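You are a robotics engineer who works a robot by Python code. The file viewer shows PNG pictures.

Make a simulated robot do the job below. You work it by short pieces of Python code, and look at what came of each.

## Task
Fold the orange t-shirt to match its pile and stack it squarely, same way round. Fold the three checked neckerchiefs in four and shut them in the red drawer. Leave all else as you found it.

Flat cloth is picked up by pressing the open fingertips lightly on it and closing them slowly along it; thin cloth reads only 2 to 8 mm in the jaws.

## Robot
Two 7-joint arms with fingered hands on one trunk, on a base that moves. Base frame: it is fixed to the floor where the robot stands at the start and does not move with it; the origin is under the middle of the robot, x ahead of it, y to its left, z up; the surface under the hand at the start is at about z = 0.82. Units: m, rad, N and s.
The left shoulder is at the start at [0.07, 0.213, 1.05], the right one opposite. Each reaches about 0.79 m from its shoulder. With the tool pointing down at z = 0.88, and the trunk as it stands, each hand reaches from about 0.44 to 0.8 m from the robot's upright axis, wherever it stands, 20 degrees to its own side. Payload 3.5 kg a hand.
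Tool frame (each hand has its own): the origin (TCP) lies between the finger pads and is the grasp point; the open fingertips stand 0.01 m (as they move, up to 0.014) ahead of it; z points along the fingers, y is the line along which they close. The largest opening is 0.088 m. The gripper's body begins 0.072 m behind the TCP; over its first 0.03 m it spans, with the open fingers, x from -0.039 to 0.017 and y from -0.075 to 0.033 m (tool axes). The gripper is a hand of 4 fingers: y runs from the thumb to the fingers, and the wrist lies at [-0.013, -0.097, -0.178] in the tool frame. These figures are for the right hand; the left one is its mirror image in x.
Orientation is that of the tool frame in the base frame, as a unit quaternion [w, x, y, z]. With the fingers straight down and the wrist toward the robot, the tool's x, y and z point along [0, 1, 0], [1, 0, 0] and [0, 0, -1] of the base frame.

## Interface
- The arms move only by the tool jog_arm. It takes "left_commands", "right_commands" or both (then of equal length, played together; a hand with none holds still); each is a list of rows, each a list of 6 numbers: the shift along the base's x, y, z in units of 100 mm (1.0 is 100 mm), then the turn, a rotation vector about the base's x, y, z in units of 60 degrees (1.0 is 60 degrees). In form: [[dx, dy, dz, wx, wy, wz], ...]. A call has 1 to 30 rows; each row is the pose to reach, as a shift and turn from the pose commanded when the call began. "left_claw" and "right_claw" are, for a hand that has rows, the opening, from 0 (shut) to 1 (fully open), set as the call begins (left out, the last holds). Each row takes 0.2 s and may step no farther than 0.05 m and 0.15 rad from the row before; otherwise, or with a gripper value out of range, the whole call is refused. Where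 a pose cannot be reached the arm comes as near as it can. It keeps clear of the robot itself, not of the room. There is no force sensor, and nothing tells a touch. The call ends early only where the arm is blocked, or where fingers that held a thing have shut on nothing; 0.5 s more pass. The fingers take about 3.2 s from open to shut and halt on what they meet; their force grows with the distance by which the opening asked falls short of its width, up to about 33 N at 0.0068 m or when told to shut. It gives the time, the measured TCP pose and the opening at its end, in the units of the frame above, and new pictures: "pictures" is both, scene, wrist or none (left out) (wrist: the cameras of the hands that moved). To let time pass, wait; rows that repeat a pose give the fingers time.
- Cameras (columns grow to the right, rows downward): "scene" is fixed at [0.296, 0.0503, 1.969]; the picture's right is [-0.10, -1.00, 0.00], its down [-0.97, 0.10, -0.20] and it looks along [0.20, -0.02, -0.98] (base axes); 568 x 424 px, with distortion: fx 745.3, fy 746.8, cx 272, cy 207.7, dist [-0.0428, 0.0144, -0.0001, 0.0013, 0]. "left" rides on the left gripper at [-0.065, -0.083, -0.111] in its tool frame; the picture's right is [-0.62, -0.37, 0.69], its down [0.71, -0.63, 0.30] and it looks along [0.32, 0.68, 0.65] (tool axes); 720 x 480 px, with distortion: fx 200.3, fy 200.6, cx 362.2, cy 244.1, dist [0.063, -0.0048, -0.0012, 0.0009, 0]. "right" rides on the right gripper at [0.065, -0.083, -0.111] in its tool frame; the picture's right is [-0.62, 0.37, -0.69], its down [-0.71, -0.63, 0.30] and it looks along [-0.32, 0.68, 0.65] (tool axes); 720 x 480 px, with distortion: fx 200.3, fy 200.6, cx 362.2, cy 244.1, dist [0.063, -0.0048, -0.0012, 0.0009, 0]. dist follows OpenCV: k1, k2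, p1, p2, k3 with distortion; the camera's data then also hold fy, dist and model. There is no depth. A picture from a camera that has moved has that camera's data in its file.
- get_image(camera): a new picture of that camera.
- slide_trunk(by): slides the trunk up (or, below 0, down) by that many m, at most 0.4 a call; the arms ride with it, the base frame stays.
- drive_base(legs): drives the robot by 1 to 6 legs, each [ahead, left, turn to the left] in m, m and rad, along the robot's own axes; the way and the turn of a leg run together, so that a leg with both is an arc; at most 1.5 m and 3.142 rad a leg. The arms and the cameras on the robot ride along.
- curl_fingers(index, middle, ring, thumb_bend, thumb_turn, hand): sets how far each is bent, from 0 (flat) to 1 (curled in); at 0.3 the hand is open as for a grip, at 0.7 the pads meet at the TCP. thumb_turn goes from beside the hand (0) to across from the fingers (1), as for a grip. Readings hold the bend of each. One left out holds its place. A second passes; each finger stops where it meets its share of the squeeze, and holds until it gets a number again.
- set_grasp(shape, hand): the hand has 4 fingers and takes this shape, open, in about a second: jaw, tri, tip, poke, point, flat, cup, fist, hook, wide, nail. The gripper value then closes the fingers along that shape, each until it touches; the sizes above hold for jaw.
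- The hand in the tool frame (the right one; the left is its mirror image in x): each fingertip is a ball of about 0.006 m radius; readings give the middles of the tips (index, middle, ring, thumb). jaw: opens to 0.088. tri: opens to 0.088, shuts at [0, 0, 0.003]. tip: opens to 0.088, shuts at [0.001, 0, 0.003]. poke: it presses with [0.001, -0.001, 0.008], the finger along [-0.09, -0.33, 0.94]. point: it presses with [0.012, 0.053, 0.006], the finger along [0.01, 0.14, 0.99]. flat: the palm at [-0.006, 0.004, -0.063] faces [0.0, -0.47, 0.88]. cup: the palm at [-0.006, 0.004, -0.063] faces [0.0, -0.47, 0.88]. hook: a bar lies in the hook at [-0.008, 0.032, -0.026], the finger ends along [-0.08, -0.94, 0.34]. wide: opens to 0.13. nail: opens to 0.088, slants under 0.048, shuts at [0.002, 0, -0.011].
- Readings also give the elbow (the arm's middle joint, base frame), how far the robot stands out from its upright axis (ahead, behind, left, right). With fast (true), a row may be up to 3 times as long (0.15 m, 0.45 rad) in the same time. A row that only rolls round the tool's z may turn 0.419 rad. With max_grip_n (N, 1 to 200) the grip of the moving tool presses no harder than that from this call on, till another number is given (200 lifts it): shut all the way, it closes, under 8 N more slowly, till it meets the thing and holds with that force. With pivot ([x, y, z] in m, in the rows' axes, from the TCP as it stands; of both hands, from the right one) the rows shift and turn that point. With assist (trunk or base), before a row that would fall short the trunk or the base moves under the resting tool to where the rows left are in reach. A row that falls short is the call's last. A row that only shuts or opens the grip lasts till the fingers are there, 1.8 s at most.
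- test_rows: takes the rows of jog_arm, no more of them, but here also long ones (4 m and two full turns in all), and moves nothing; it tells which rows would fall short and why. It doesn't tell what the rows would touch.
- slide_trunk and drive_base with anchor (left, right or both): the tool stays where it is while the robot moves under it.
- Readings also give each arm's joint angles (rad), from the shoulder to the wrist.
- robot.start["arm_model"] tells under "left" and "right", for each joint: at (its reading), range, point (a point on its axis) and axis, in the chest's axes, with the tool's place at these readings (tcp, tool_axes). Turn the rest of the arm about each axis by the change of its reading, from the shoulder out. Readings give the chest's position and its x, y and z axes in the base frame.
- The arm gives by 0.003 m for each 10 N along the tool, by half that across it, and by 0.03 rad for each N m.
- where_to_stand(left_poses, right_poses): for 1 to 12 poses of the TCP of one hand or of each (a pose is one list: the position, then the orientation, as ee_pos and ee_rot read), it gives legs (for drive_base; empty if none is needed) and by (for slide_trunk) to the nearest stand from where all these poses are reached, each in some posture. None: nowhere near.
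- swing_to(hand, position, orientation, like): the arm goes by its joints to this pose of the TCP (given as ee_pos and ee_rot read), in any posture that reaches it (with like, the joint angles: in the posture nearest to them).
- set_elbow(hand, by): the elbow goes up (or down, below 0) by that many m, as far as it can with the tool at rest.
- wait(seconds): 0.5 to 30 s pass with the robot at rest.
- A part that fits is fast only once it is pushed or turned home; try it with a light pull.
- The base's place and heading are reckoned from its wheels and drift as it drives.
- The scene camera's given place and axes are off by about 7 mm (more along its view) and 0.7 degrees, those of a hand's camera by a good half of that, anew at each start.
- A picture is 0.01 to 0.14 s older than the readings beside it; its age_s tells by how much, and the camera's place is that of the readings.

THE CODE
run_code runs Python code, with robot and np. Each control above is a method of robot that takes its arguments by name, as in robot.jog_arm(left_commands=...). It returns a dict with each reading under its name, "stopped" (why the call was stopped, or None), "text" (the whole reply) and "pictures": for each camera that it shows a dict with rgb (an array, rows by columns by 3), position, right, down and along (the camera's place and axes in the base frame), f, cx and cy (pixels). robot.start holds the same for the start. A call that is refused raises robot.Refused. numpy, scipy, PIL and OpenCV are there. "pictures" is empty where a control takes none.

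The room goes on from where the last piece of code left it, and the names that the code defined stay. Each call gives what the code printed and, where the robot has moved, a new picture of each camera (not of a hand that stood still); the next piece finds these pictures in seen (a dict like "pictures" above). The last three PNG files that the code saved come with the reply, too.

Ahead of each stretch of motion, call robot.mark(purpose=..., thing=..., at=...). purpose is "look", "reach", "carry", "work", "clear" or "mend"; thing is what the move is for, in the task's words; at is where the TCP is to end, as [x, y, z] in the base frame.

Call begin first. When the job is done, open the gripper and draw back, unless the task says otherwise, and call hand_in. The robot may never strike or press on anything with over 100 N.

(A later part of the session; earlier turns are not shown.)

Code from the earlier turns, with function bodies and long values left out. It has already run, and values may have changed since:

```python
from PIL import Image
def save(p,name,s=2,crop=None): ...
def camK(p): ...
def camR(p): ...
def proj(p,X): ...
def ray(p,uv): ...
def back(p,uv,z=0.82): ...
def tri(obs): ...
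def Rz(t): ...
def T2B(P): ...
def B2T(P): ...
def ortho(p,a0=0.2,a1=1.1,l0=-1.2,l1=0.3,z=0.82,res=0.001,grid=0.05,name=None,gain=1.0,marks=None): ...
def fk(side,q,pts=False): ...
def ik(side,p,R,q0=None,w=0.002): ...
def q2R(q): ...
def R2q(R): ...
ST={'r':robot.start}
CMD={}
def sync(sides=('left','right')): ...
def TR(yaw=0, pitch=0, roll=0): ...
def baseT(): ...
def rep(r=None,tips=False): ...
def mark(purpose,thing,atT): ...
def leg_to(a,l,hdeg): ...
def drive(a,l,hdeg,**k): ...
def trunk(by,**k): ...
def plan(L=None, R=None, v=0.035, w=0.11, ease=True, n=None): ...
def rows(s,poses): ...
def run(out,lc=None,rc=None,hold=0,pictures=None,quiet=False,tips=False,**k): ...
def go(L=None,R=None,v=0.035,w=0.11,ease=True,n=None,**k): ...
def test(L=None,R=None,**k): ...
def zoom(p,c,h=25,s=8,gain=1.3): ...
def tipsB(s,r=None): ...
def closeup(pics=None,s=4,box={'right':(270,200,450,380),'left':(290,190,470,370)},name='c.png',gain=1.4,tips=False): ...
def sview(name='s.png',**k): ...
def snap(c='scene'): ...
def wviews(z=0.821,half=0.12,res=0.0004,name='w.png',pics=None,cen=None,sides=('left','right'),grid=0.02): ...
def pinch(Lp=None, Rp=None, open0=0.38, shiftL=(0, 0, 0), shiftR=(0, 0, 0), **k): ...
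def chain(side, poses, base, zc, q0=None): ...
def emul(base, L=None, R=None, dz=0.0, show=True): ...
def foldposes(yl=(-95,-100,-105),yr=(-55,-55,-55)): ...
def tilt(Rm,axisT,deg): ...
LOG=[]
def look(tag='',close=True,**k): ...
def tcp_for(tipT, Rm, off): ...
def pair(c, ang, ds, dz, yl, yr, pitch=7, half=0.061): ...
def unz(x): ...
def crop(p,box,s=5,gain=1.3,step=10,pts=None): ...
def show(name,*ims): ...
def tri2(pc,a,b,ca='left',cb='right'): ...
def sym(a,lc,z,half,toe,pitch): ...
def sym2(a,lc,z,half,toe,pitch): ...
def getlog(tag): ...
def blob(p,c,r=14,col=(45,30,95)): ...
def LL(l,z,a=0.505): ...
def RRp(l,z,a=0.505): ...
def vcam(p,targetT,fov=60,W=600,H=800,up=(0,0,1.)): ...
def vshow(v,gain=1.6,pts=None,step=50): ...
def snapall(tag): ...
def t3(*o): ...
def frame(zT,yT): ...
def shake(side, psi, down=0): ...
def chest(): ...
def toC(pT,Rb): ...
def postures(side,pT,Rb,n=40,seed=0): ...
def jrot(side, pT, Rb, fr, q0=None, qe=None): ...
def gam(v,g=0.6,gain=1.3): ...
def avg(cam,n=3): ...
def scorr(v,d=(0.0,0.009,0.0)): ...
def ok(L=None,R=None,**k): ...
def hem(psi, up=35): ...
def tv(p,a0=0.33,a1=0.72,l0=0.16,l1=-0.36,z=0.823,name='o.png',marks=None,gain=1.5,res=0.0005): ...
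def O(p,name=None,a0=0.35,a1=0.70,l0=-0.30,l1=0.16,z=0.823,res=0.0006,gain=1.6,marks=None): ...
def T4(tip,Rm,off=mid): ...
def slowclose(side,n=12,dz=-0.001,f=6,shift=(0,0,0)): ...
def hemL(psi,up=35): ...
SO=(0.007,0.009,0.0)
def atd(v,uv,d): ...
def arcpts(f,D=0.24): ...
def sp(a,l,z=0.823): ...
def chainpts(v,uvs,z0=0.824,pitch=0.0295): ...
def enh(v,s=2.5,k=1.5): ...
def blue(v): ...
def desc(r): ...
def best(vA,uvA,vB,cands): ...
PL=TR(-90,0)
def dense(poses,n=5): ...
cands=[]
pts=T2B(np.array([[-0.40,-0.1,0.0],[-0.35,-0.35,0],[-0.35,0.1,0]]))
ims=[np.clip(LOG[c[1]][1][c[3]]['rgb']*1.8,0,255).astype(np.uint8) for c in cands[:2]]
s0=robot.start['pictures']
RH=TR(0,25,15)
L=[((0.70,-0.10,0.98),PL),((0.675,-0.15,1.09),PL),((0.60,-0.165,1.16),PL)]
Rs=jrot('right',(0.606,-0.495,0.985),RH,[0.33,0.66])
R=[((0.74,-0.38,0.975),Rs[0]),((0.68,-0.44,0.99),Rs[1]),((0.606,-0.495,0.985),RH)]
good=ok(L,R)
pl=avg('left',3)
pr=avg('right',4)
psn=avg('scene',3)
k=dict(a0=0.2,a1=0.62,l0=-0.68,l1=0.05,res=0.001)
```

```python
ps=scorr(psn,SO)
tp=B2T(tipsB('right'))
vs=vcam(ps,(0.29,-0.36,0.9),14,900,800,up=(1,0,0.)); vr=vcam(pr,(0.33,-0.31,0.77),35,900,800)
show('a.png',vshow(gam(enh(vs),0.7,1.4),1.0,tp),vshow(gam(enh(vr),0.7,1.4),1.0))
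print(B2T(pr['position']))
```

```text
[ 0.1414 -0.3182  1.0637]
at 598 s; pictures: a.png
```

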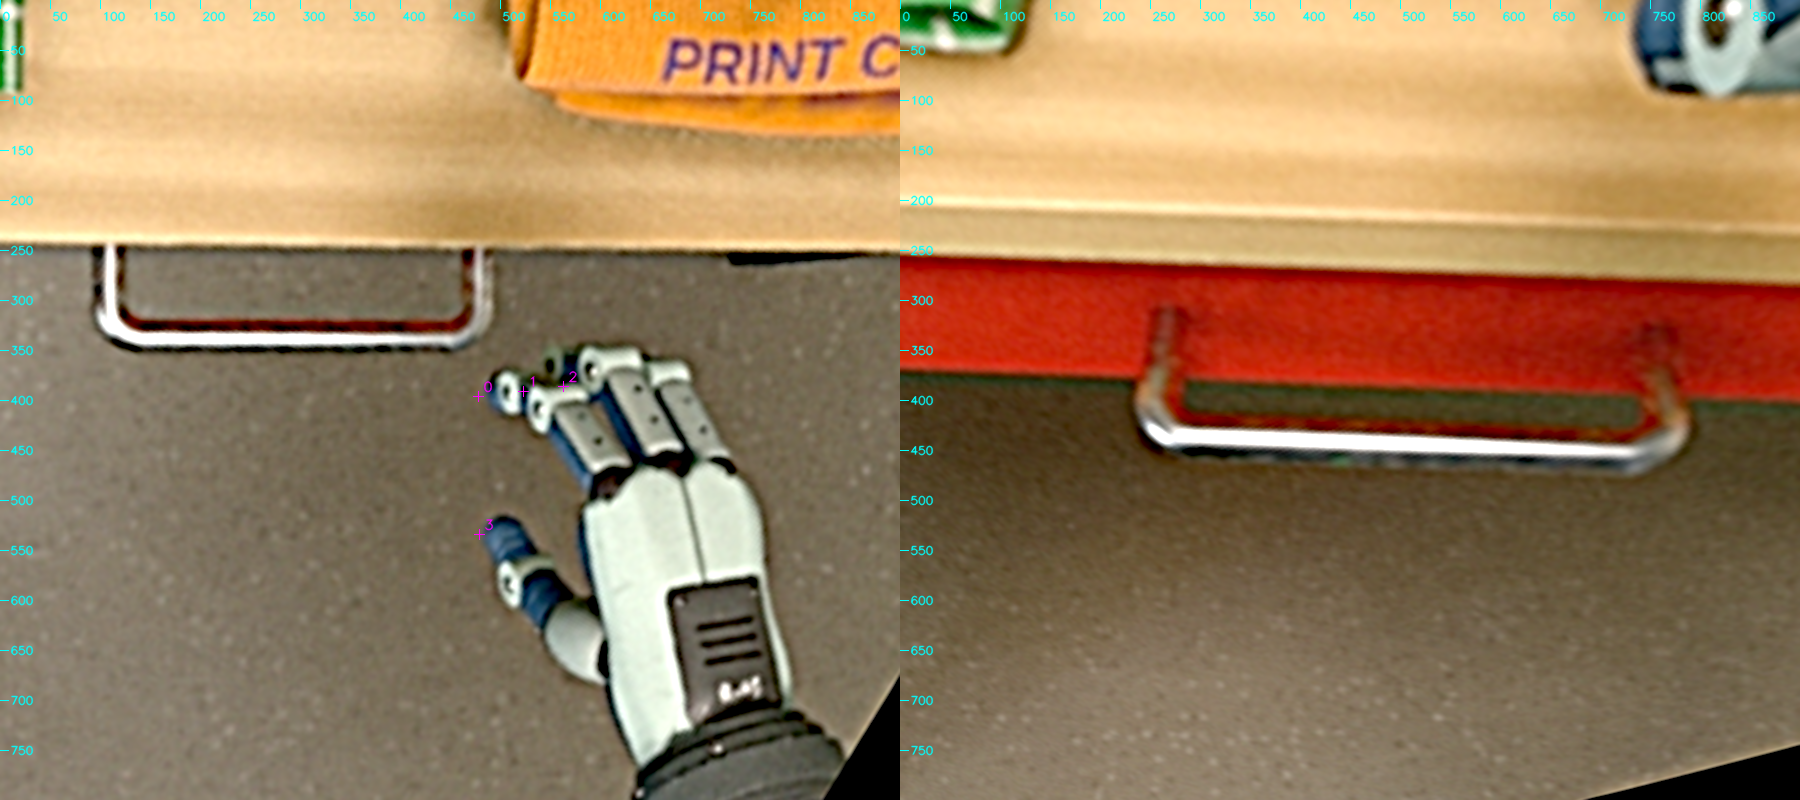

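```python
SO=(0.007,0.001,0); ps=scorr(psn,SO)
vs2=dict(vs); vs2['position']=ps['position']
h1=t3((vs2,(106,333)),(vr,(255,431))); h2=t3((vs2,(477,334)),(vr,(773,448)))
print('table edge scene',B2T(back(vs2,[(10,243),(890,250)],0.821)),'right cam',B2T(back(vr,[(10,205),(890,233)],0.821)))
def onplane_a(v,uvs,a):
    o=B2T(v['position']); out=[]
    for uv in uvs:
        d=B2T(ray(v,uv)[0]); out.append(o+d*(a-o[0])/d[0])
    return np.round(np.array(out),4)
for a in (0.35,0.355,0.36):
    print(a,'leg bases',onplane_a(vr,[(268,318),(757,338)],a).tolist(),'front top/bottom',onplane_a(vr,[(450,268),(450,386)],a)[:,2], 'ends',onplane_a(pr,[(17,205),(416,447)],a).tolist())
```

```text
[ 0.3164 -0.256   0.7701] [0.0021 0.0021] dist to hands [0.458 0.24 ]
[ 0.3158 -0.3957  0.7743] [0.0005 0.0005] dist to hands [0.54 0.22]
table edge scene [[ 0.3455 -0.2126  0.821 ]
 [ 0.3473 -0.5441  0.821 ]] right cam [[ 0.3509 -0.1979  0.821 ]
 [ 0.3513 -0.4185  0.821 ]]
0.35 leg bases [[0.35, -0.2582, 0.7778], [0.35, -0.3945, 0.7765]] front top/bottom [0.8028 0.7466] ends [[0.35, -0.013, 0.7528], [0.35, -0.6433, 0.7525]]
0.355 leg bases [[0.355, -0.2568, 0.771], [0.355, -0.3964, 0.7696]] front top/bottom [0.7966 0.739 ] ends [[0.355, -0.0057, 0.7453], [0.355, -0.6511, 0.7451]]
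0.36 leg bases [[0.36, -0.2553, 0.7641], [0.36, -0.3982, 0.7627]] front top/bottom [0.7903 0.7314] ends [[0.36, 0.0016, 0.7379], [0.36, -0.6589, 0.7376]]
at 598 s; pictures: none, as the robot has not moved
```

```python
bar=np.array([0.317,-0.325,0.772])
def hpose(a,p,roll=15,dep=0.008):
    Rm=TR(0,p,roll); zz=B2T(TR(0,p,0)[:,2]); return (np.array([a,bar[1],bar[2]])+dep*zz,Rm)
g=hpose(bar[0],45); pre=hpose(bar[0],45,dep=-0.03)
R=[((0.265,-0.335,0.88),TR(0,36,15)),pre]
full=R+[g,hpose(0.28,43),hpose(0.19,25),hpose(0.085,5)]
e,m,Q=chain('right',dense([(B2T(CMD['right'][0]),CMD['right'][1])]+full,3),baseT(),1.152); print(e,m); print(np.round(Q[2::3],2))
print(ok(None,full))
L=[((0.26,-0.03,1.16),TR(-90,22)),((0.26,-0.04,1.15),TR(-90,42))]
print(ok(L,R))
```

```text
0.003457270081322478 0.020000000000000462
[[ 2.83  1.98 -0.41  2.3  -0.39  0.49 -2.09]
 [ 2.95  2.33 -0.56  1.89 -0.46  0.09 -2.34]
 [ 2.95  2.55 -0.35  1.74 -0.21 -0.   -2.44]
 [ 2.83  2.51 -0.34  1.85 -0.25  0.03 -2.45]
 [ 2.54  2.32 -0.25  2.18 -0.2   0.37 -2.3 ]
 [ 2.17  2.08 -0.1   2.44 -0.15  0.61 -2.05]]
True
True
at 598 s; pictures: scene
```

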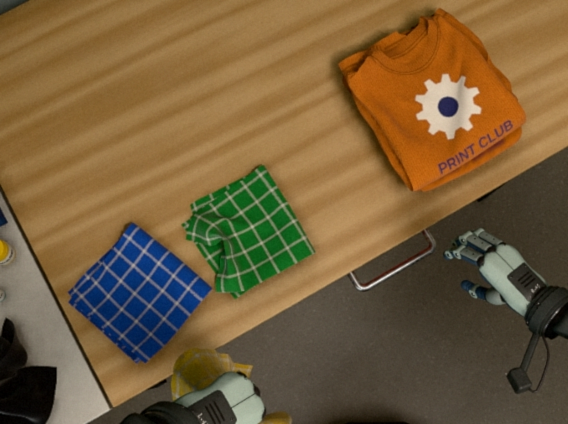

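```python
mark('reach','red drawer',pre[0])
r=go(L,R,v=0.03,rc=0.32,tips=True); print(B2T(r['right_elbow']),B2T(r['left_elbow']))
pl=avg('left',3); pr2=avg('right',4); psn=avg('scene',3); ps=scorr(psn,SO)
tp=B2T(tipsB('right')); barpts=np.array([[0.317,-0.256,0.772],[0.317,-0.325,0.772],[0.317,-0.396,0.772]])
vs=vcam(ps,(0.29,-0.33,0.78),12,800,800,up=(1,0,0.)); vr2=vcam(pr2,(0.315,-0.32,0.78),60,900,800)
show('a.png',vshow(gam(enh(vs),0.7,1.4),1.0,np.vstack([tp,barpts])),vshow(gam(enh(vr2),0.7,1.4),1.0,np.vstack([tp,barpts])))
v=vcam(pl,(0.26,-0.04,1.05),70,800,800); vs=vcam(ps,(0.26,-0.04,1.0),20,800,800,up=(1,0,0.))
show('b.png',vshow(gam(enh(v),0.8,1.2),1.0),vshow(gam(enh(vs),0.8,1.4),1.0))
```

```text
t=600.1 stopped=None base [-0.1828 -0.0982 -0.0396] chest z 1.1524
  left [ 0.2614 -0.0395  1.1494] err [ 0.0014  0.0005 -0.0006] rerr [-0.004  0.005 -0.001] w 0.0 q [2.492, 0.469, 0.099, 1.78, -1.201, -0.555, -0.956]
     bend [0.71, 0.71, 0.72, 0.68, 1.0] tipsT [[0.2569, -0.0432, 1.1501], [0.2712, -0.0427, 1.1474], [0.285, -0.039, 1.1478], [0.2613, -0.0342, 1.1399]]
  right [ 0.2964 -0.3248  0.7933] err [0.0006 0.0002 0.0001] rerr [ 0.004  0.002 -0.   ] w 0.0296 q [0.988, 0.927, 0.805, 1.799, -1.346, 0.429, -1.937]
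     bend [0.57, 0.57, 0.58, 0.56, 1.0] tipsT [[0.3116, -0.3196, 0.8067], [0.3142, -0.3333, 0.8043], [0.3143, -0.3469, 0.8033], [0.2833, -0.3242, 0.7774]]
[ 0.0347 -0.5355  1.0291] [0.0675 0.2446 1.3461]
at 605 s; pictures: scene, right, left, a.png, b.png
```

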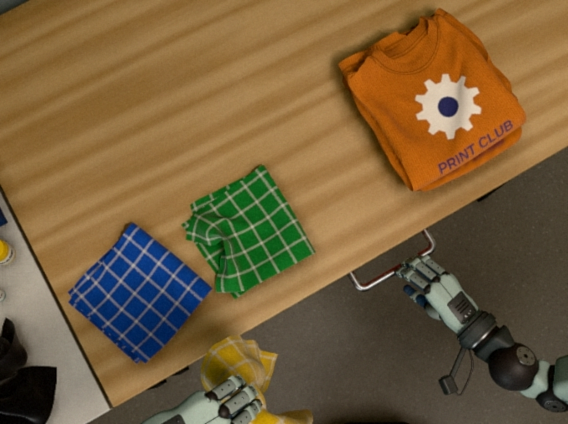

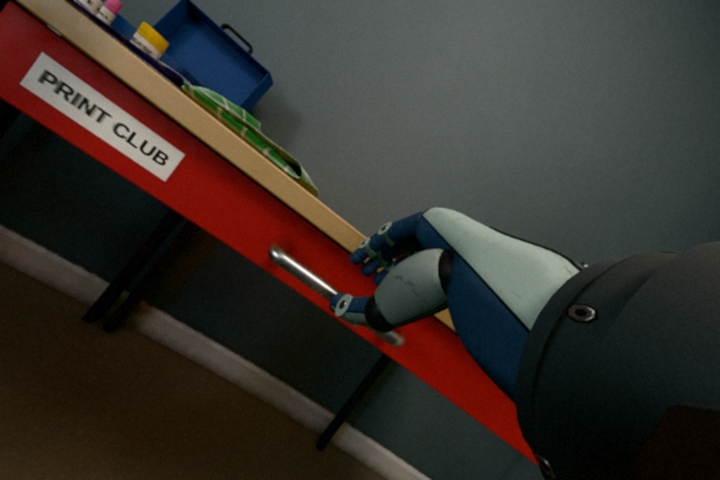

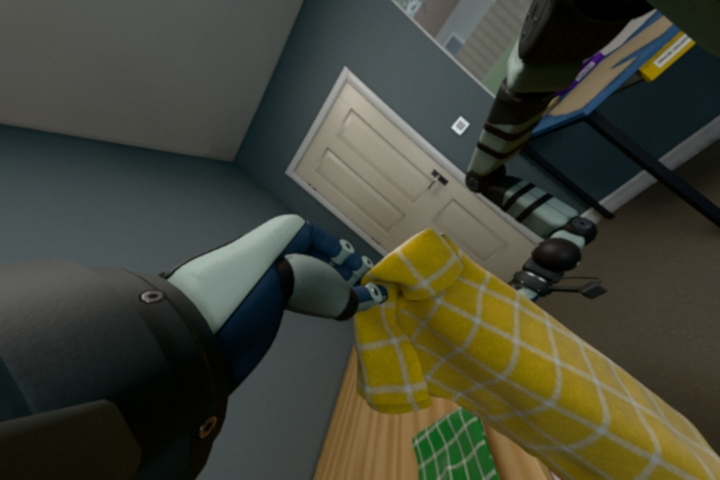

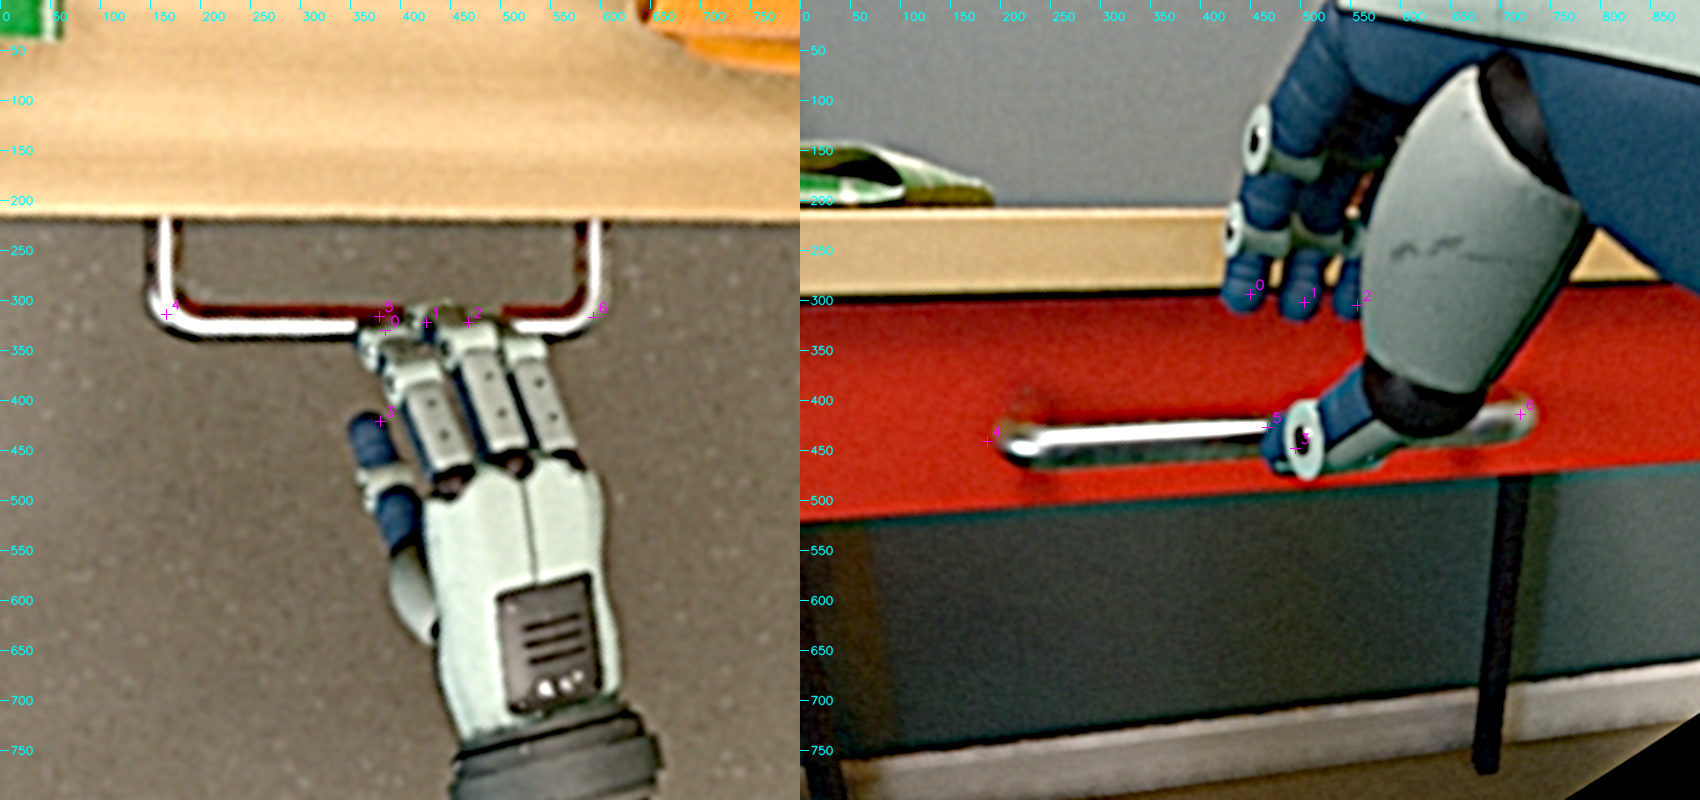

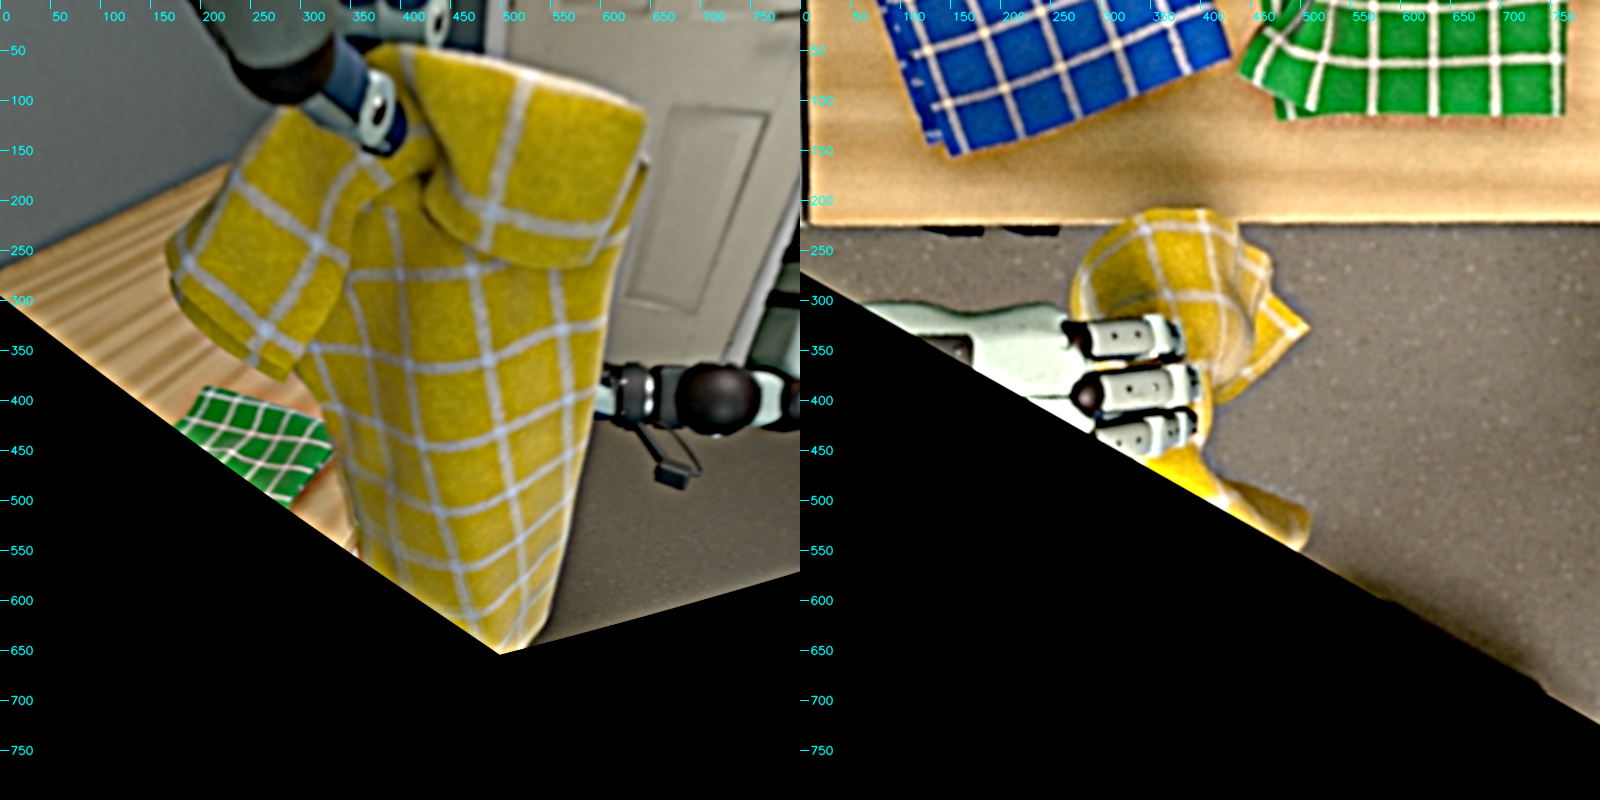

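```python
mark('reach','red drawer',g[0])
r=go(None,[g],v=0.015,quiet=True)
r=run({'right':[CMD['right']]*5},rc=0,max_grip_n=20,tips=True)
mark('work','red drawer',hpose(0.26,40)[0])
r=go(None,[hpose(0.26,40)],v=0.015,tips=True)
psn=avg('scene',2); ps=scorr(psn,SO)
show('a.png',O(ps,None,0.1,0.45,-0.7,0.05,z=0.78,res=0.0008,gain=1.5))
```

```text
t=610.0 stopped=None base [-0.1828 -0.0982 -0.0396] chest z 1.1518
  left [ 0.2622 -0.0398  1.149 ] err [ 0.0022  0.0002 -0.001 ] rerr [-0.002  0.006 -0.001] w 0.0 q [2.498, 0.469, 0.098, 1.782, -1.201, -0.555, -0.956]
     bend [0.71, 0.71, 0.72, 0.68, 1.0] tipsT [[0.2577, -0.0435, 1.1497], [0.272, -0.0429, 1.1469], [0.2858, -0.0393, 1.1473], [0.262, -0.0345, 1.1395]]
  right [ 0.3246 -0.3244  0.7631] err [ 0.002   0.0006 -0.0032] rerr [0.004 0.005 0.001] w 0.0013 q [0.92, 0.857, 0.904, 1.602, -1.248, 0.419, -1.808]
     bend [0.71, 0.72, 0.72, 0.67, 1.0] tipsT [[0.328, -0.3205, 0.7644], [0.3264, -0.3314, 0.7593], [0.3274, -0.3463, 0.758], [0.3206, -0.3239, 0.7568]]
t=611.6 stopped=None base [-0.1828 -0.0982 -0.0396] chest z 1.1519
  left [ 0.2622 -0.0403  1.149 ] err [ 0.0022 -0.0003 -0.001 ] rerr [-0.002  0.006 -0.001] w 0.0 q [2.498, 0.469, 0.098, 1.784, -1.201, -0.555, -0.956]
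     bend [0.71, 0.71, 0.72, 0.68, 1.0] tipsT [[0.2577, -0.044, 1.1497], [0.2719, -0.0435, 1.1469], [0.2857, -0.0398, 1.1473], [0.262, -0.035, 1.1395]]
  right [ 0.2675 -0.3248  0.7619] err [ 0.0024  0.0002 -0.004 ] rerr [ 0.001 -0.001  0.001] w 0.0006 q [0.841, 0.967, 0.923, 1.82, -1.278, 0.398, -1.967]
     bend [0.71, 0.72, 0.72, 0.67, 1.0] tipsT [[0.2708, -0.3188, 0.7628], [0.2689, -0.3318, 0.758], [0.269, -0.3475, 0.7576], [0.2632, -0.3229, 0.7572]]
at 613 s; pictures: scene, right, a.png
```

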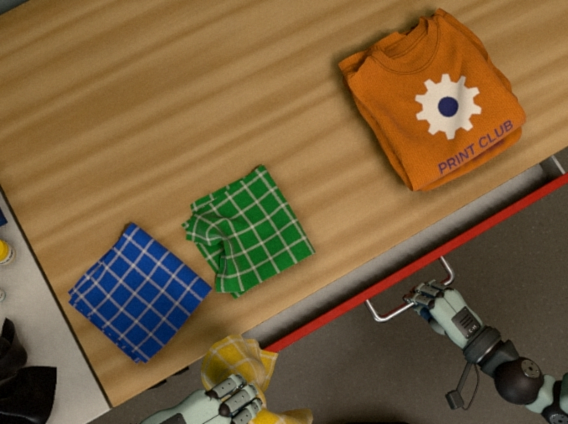

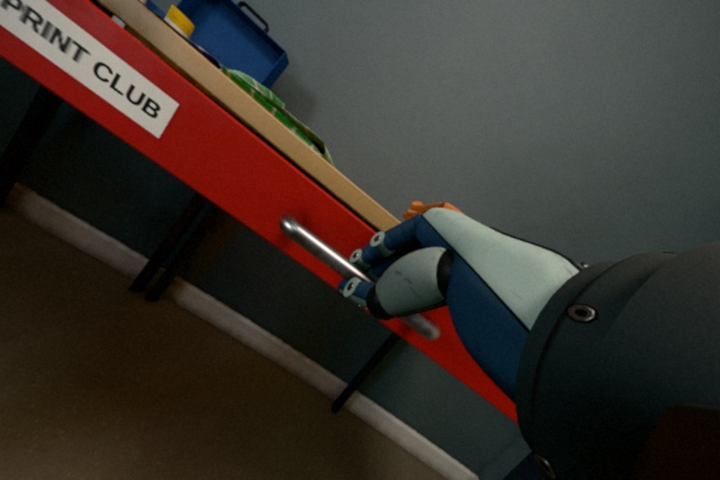

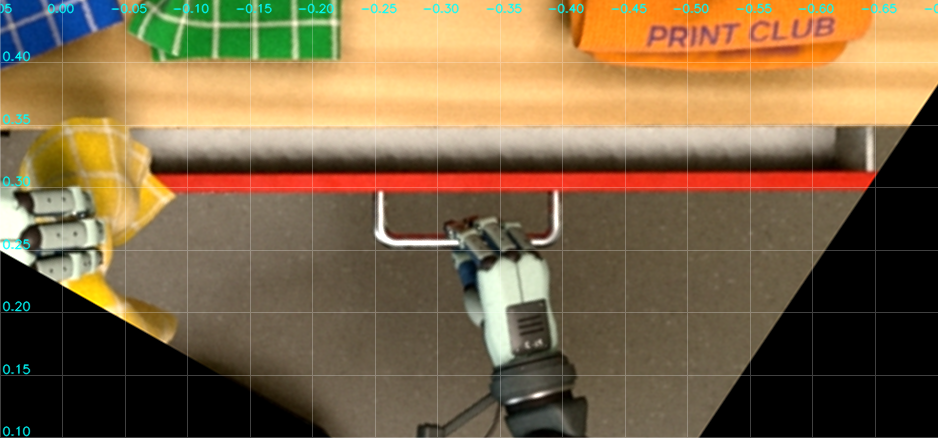

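```python
R=[hpose(0.19,27,dep=0.012),hpose(0.085,8,dep=0.012)]
print(ok(None,R))
mark('work','red drawer',R[-1][0])
r=go(None,R,v=0.018,tips=True)
psn=avg('scene',2); ps=scorr(psn,SO)
show('a.png',O(ps,None,0.03,0.45,-0.7,0.05,z=0.75,res=0.0008,gain=1.5))
```

```text
True
t=617.9 stopped=None base [-0.1828 -0.0982 -0.0396] chest z 1.1513
  left [ 0.2622 -0.0394  1.1489] err [ 0.0022  0.0006 -0.0011] rerr [-0.002  0.006 -0.001] w 0.0 q [2.496, 0.469, 0.099, 1.778, -1.201, -0.555, -0.953]
     bend [0.71, 0.71, 0.72, 0.68, 1.0] tipsT [[0.2577, -0.0431, 1.1496], [0.272, -0.0425, 1.1468], [0.2858, -0.0389, 1.1472], [0.2621, -0.0341, 1.1394]]
  right [ 0.09   -0.3232  0.7556] err [ 0.0033  0.0018 -0.0045] rerr [ 0.002 -0.001  0.003] w 0.0011 q [0.866, 1.307, 0.712, 2.396, -1.026, 0.578, -2.079]
     bend [0.71, 0.73, 0.73, 0.68, 1.0] tipsT [[0.0931, -0.3208, 0.7544], [0.0889, -0.3313, 0.7529], [0.089, -0.3458, 0.7512], [0.0839, -0.3224, 0.7544]]
at 619 s; pictures: scene, right, a.png
```

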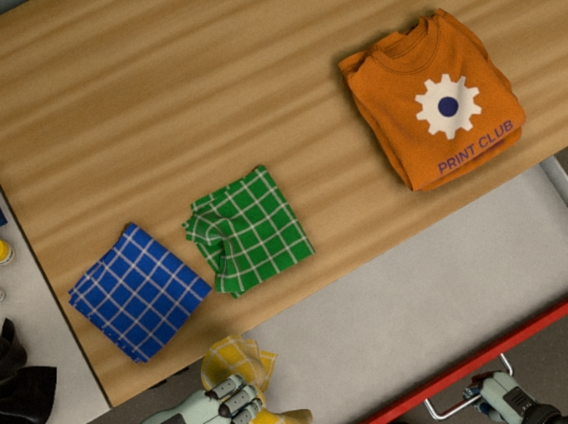

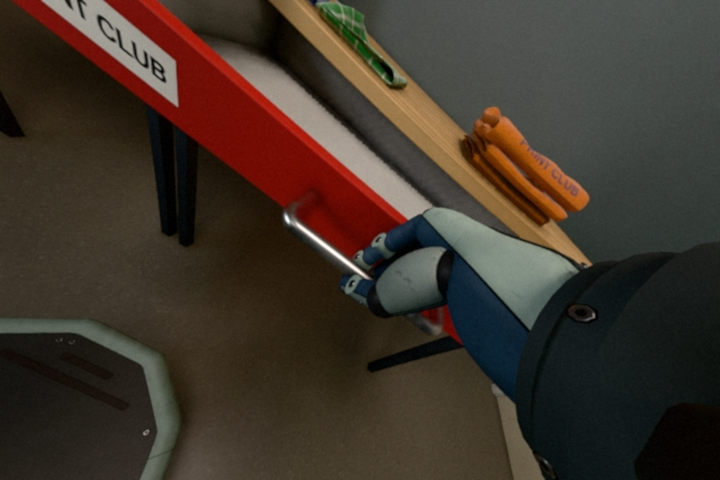

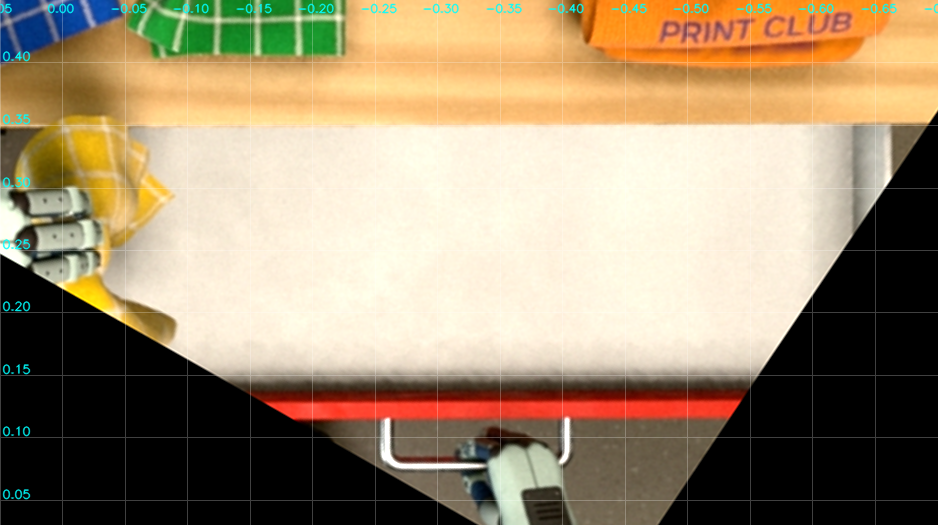

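```python
PR=TR(90,0)
pv=(0.36,-0.36,0.97)
R0=[hpose(0.085,20,dep=0.008)]
Rs=jrot('right',pv,PR,[0.25,0.6])
R=[hpose(0.085,20,dep=-0.03),((0.13,-0.35,0.88),Rs[0]),((0.25,-0.365,0.95),Rs[1]),(pv,PR)]
good=ok(None,R0+R); print(good)
if good:
    mark('clear','red drawer',pv)
    r=go(None,R0,n=4,ease=False,rc=0.27,quiet=True)
    r=go(None,R,v=0.03,rc=0.27)
    pr=avg('right',4); psn=avg('scene',2); ps=scorr(psn,SO); pl=avg('left',2)
    v=vcam(pr,(0.26,-0.06,1.0),70,800,900)
    show('a.png',vshow(gam(enh(v),0.8,1.3),1.0),O(gam(pr,0.8,1.2),None,0.05,0.62,-0.45,0.05,z=0.75,res=0.0007,gain=1.0))
```

```text
right qe [ 2.15  0.46 -0.    1.18 -0.77 -1.04 -1.28]
right hand would fall short: row 6 (row 6: joint 4 at its end (1 is at the shoulder); short by 0.01 m and 0.035 rad; another posture of the arm reaches the last pose; with assist the robot looks for a place from which the rows are in reach)
False
at 623 s; pictures: scene
```

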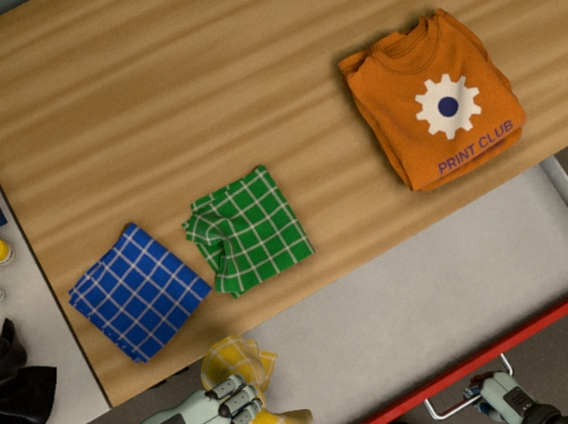

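```python
R0=[hpose(0.085,20,roll=20,dep=0.008)]
q1=np.array([1.2,1.3,0.4,2.4,-0.9,0.3,-1.9])
R=[hpose(0.085,20,roll=30,dep=-0.03),((0.12,-0.36,0.86),TR(15,15,35)),((0.23,-0.375,0.93),TR(50,8,18)),(pv,PR)]
good=ok(None,R0+R); print(good)
e,m,Q=chain('right',dense([(B2T(CMD['right'][0]),CMD['right'][1])]+R0+R,3),baseT(),1.152); print(e,m); print(np.round(Q[2::3],2))
if good:
    mark('clear','red drawer',pv)
    r=go(None,R0,n=4,ease=False,rc=0.27,quiet=True)
    r=go(None,R,v=0.03,rc=0.27)
    pr=avg('right',4); psn=avg('scene',2); ps=scorr(psn,SO); pl=avg('left',2)
    v=vcam(pr,(0.26,-0.06,1.0),70,800,900)
    show('a.png',vshow(gam(enh(v),0.8,1.3),1.0),O(gam(pr,0.8,1.2),None,0.05,0.62,-0.45,0.05,z=0.75,res=0.0007,gain=1.0))
```

```text
True
7.380645169669324e-05 0.13833140865560667
[[ 0.71  1.25  0.7   2.29 -1.28  0.28 -2.14]
 [ 0.8   1.46  0.67  2.35 -1.06  0.06 -1.97]
 [ 0.99  1.84  1.25  2.28 -0.12 -0.26 -1.53]
 [ 1.39  1.43  1.72  1.88  0.88 -0.51 -1.74]
 [ 1.88  0.66  1.13  0.99  1.21 -0.94 -2.67]]
t=630.4 stopped=None base [-0.1828 -0.0982 -0.0396] chest z 1.1512
  left [ 0.2615 -0.0393  1.1493] err [ 0.0015  0.0007 -0.0007] rerr [-0.002  0.006 -0.001] w 0.0 q [2.499, 0.469, 0.098, 1.784, -1.201, -0.555, -0.955]
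  right [ 0.3612 -0.3596  0.9691] err [ 0.0012  0.0004 -0.0009] rerr [ 0.002 -0.    -0.003] w 0.0237 q [1.89, 0.684, 1.148, 1.028, 1.206, -0.923, -2.651]
at 634 s; pictures: scene, right, a.png
```

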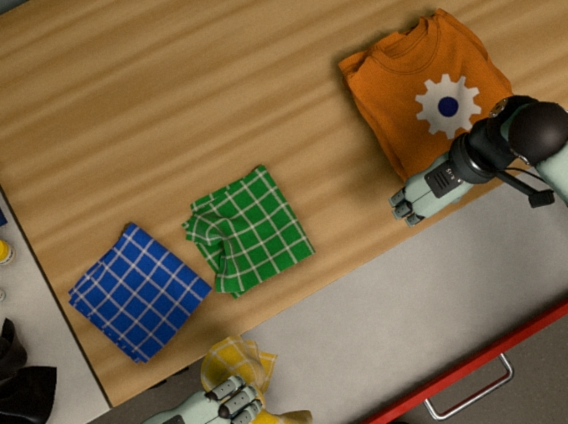

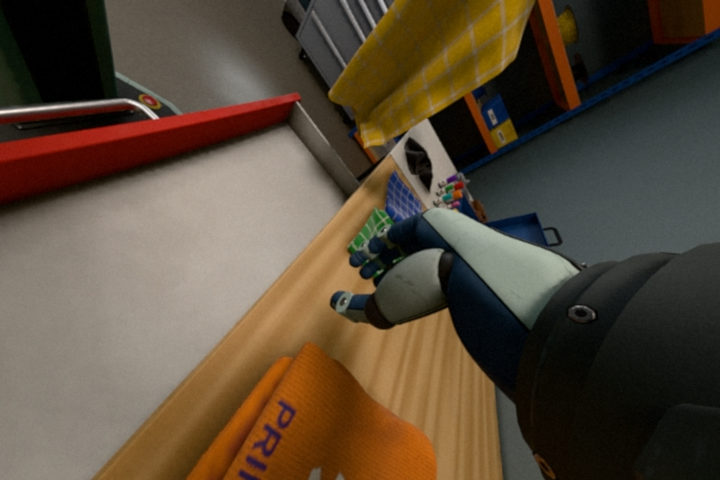

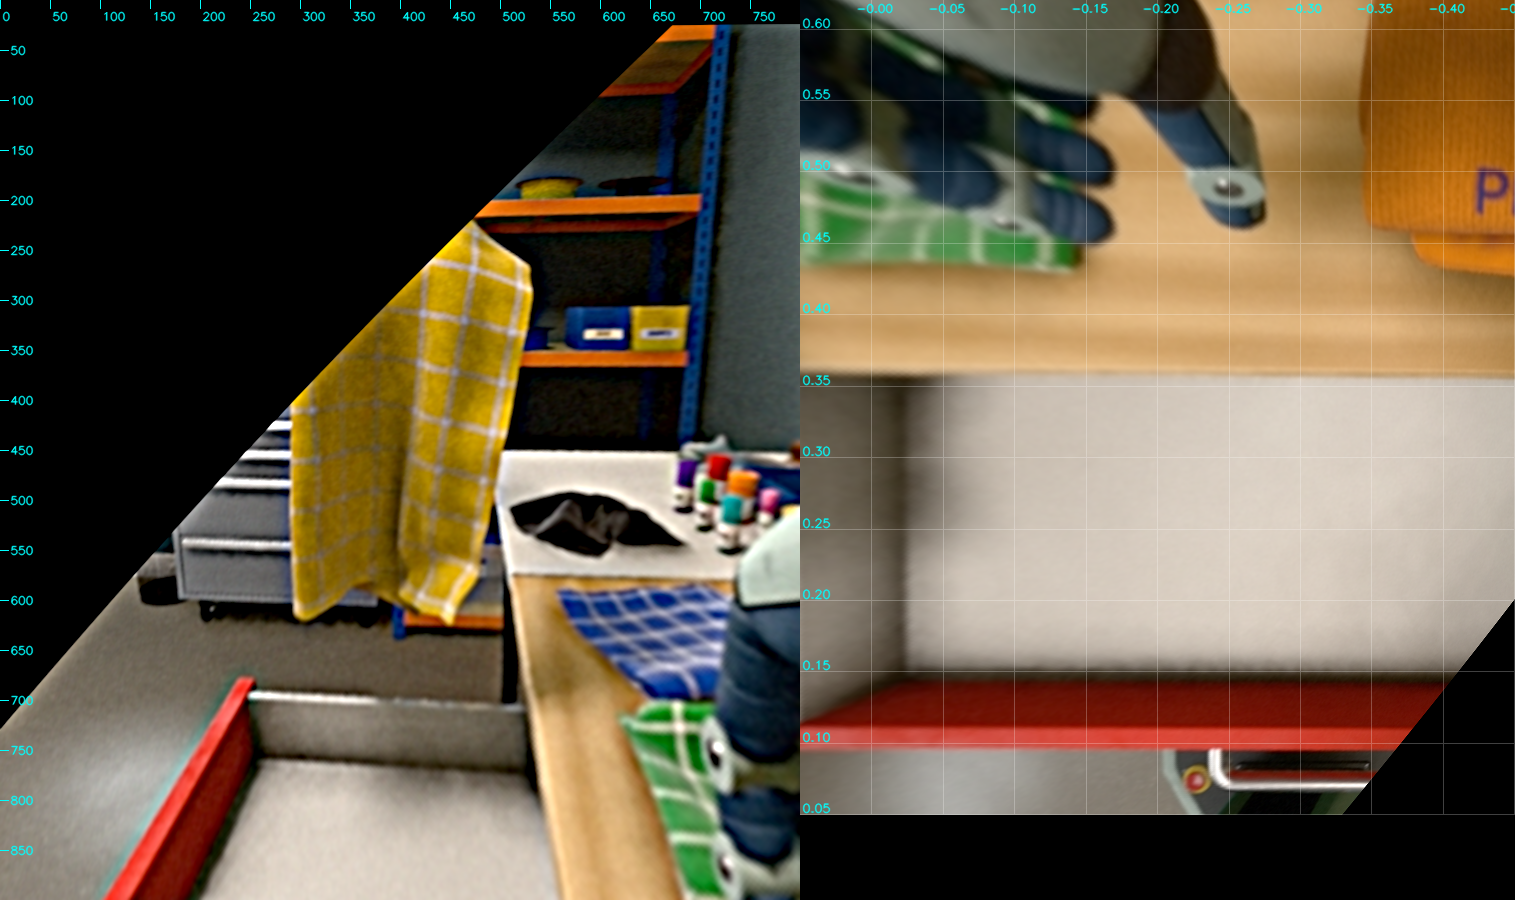

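```python
pr=avg('right',8); psn=avg('scene',5); ps=scorr(psn,SO)
v=vcam(pr,(0.27,-0.06,0.97),36,900,1000); vs=vcam(ps,(0.27,-0.05,0.95),14,900,1000,up=(1,0,0.))
show('a.png',vshow(gam(enh(v),0.8,1.3),1.0),vshow(gam(enh(vs),0.8,1.4),1.0))
vd=vcam(pr,(0.2,-0.06,0.76),30,900,700)
show('b.png',vshow(gam(enh(vd),0.8,1.3),1.0)); print(B2T(pr['position']),B2T(ps['position']))
```

```text
[ 0.2951 -0.4436  1.0816] [ 0.2841 -0.0745  1.969 ]
at 639 s; pictures: a.png, b.png
```

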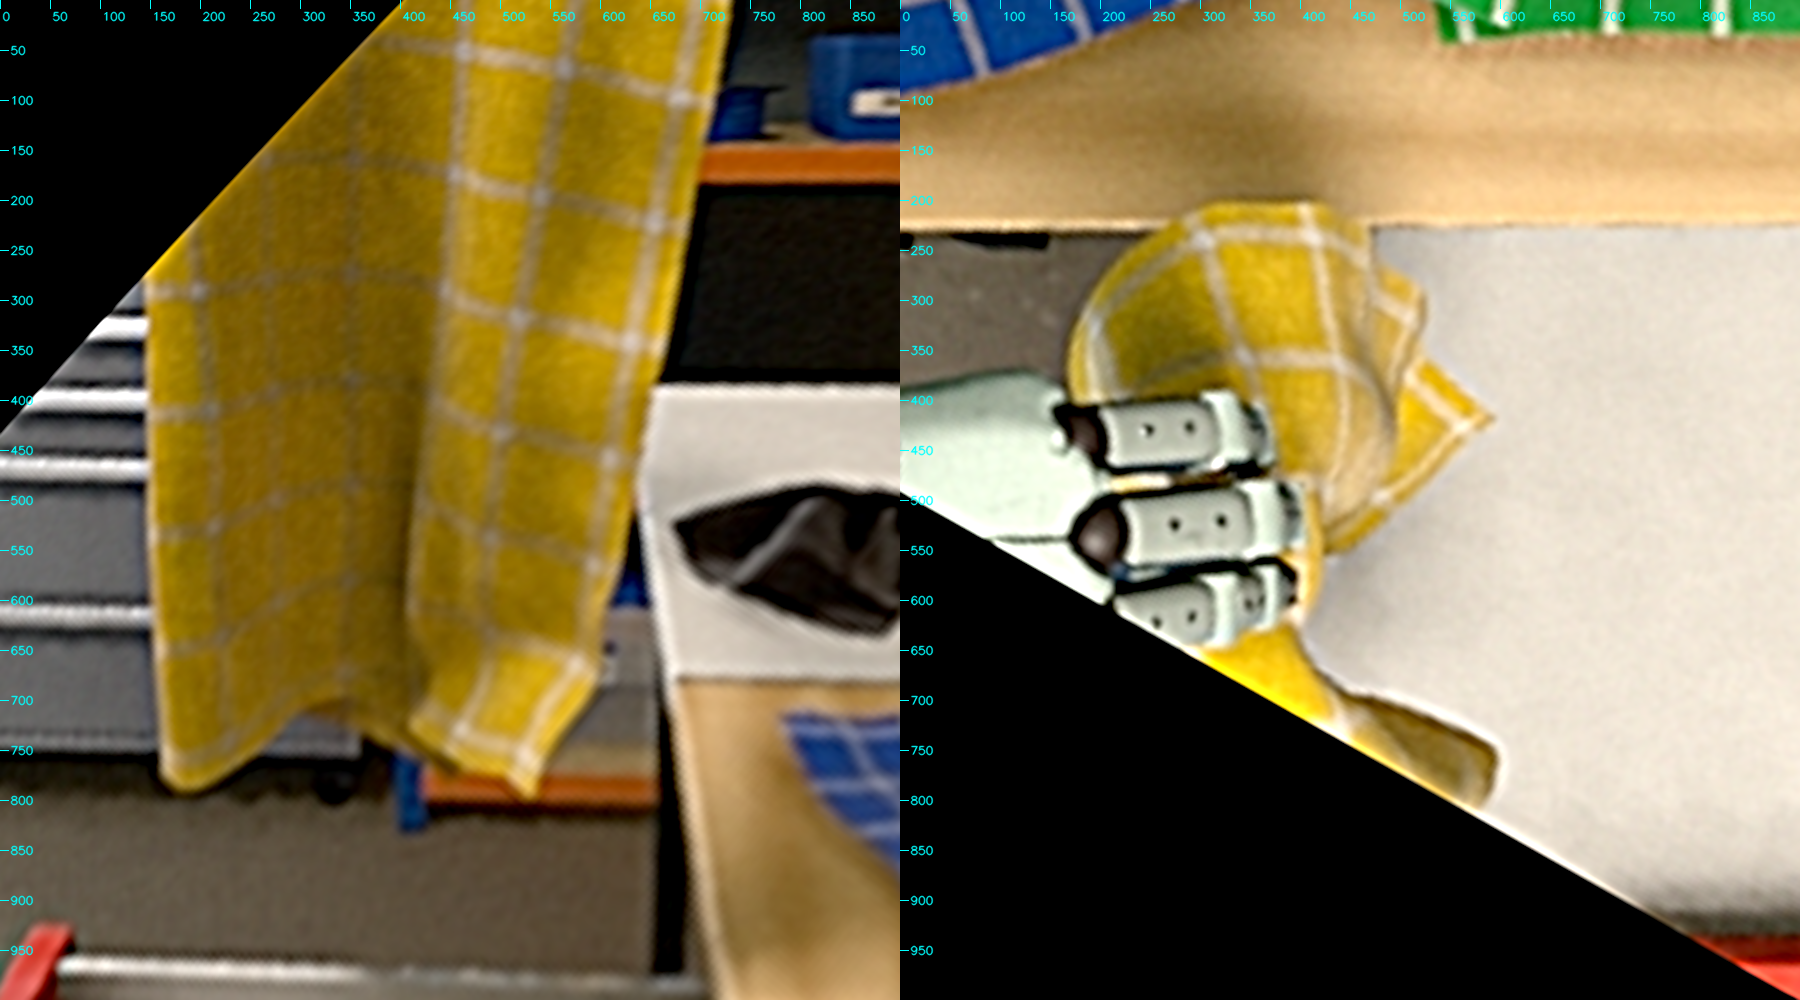

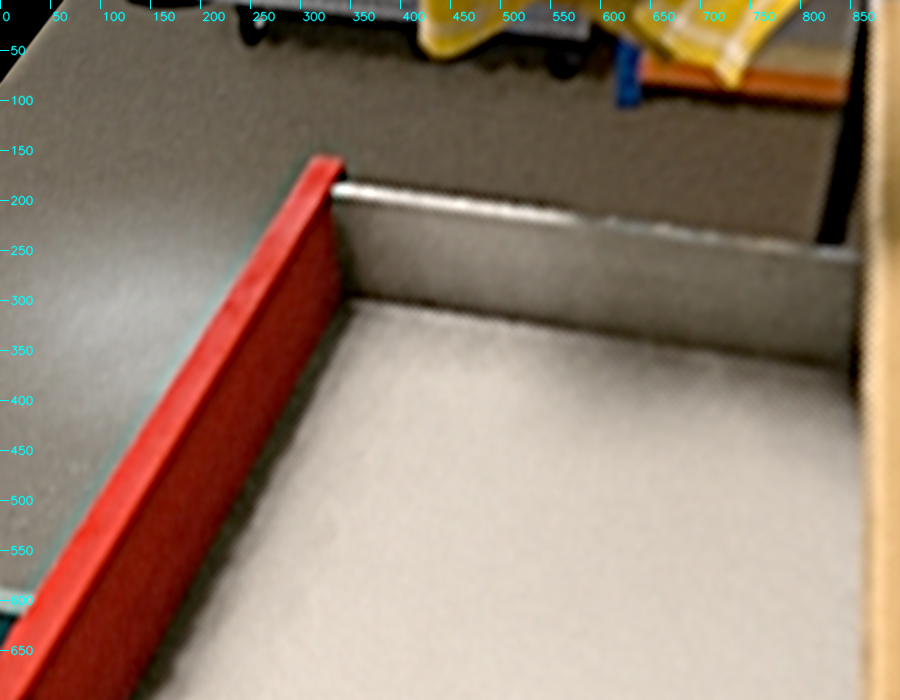

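```python
PG=TR(90,0,-10)
R=[((0.43,-0.28,0.93),TR(90,0,-6)),((0.478,-0.212,0.875),PG)]
print(ok(None,R+[((0.48,-0.207,0.83),PG)]))
mark('reach','green neckerchief',R[-1][0])
r=go(None,R,v=0.03,rc=0.40,tips=True)
pr=avg('right',5); psn=avg('scene',2); ps=scorr(psn,SO)
v=vcam(pr,(0.48,-0.2,0.83),60,900,800)
show('a.png',vshow(gam(enh(v),0.8,1.3),1.0),O(gam(pr,0.8,1.2),None,0.35,0.62,-0.30,-0.02,z=0.826,res=0.0004,gain=1.0))
```

```text
True
t=642.1 stopped=None base [-0.1828 -0.0982 -0.0396] chest z 1.1513
  left [ 0.2613 -0.0384  1.1494] err [ 0.0013  0.0016 -0.0006] rerr [-0.004  0.005 -0.001] w 0.0 q [2.501, 0.469, 0.098, 1.785, -1.201, -0.555, -0.955]
     bend [0.71, 0.71, 0.72, 0.68, 1.0] tipsT [[0.2568, -0.0421, 1.1501], [0.271, -0.0415, 1.1474], [0.2848, -0.0379, 1.1478], [0.2611, -0.0331, 1.1399]]
  right [ 0.4788 -0.2115  0.8742] err [ 0.0008  0.0005 -0.0008] rerr [ 0.004 -0.    -0.001] w 0.0338 q [1.552, 0.086, 0.944, 0.332, 0.586, -1.056, -2.313]
     bend [0.54, 0.54, 0.55, 0.55, 1.0] tipsT [[0.4747, -0.1885, 0.8705], [0.4888, -0.1893, 0.8722], [0.5026, -0.189, 0.8781], [0.4793, -0.235, 0.872]]
at 643 s; pictures: scene, right, a.png
```

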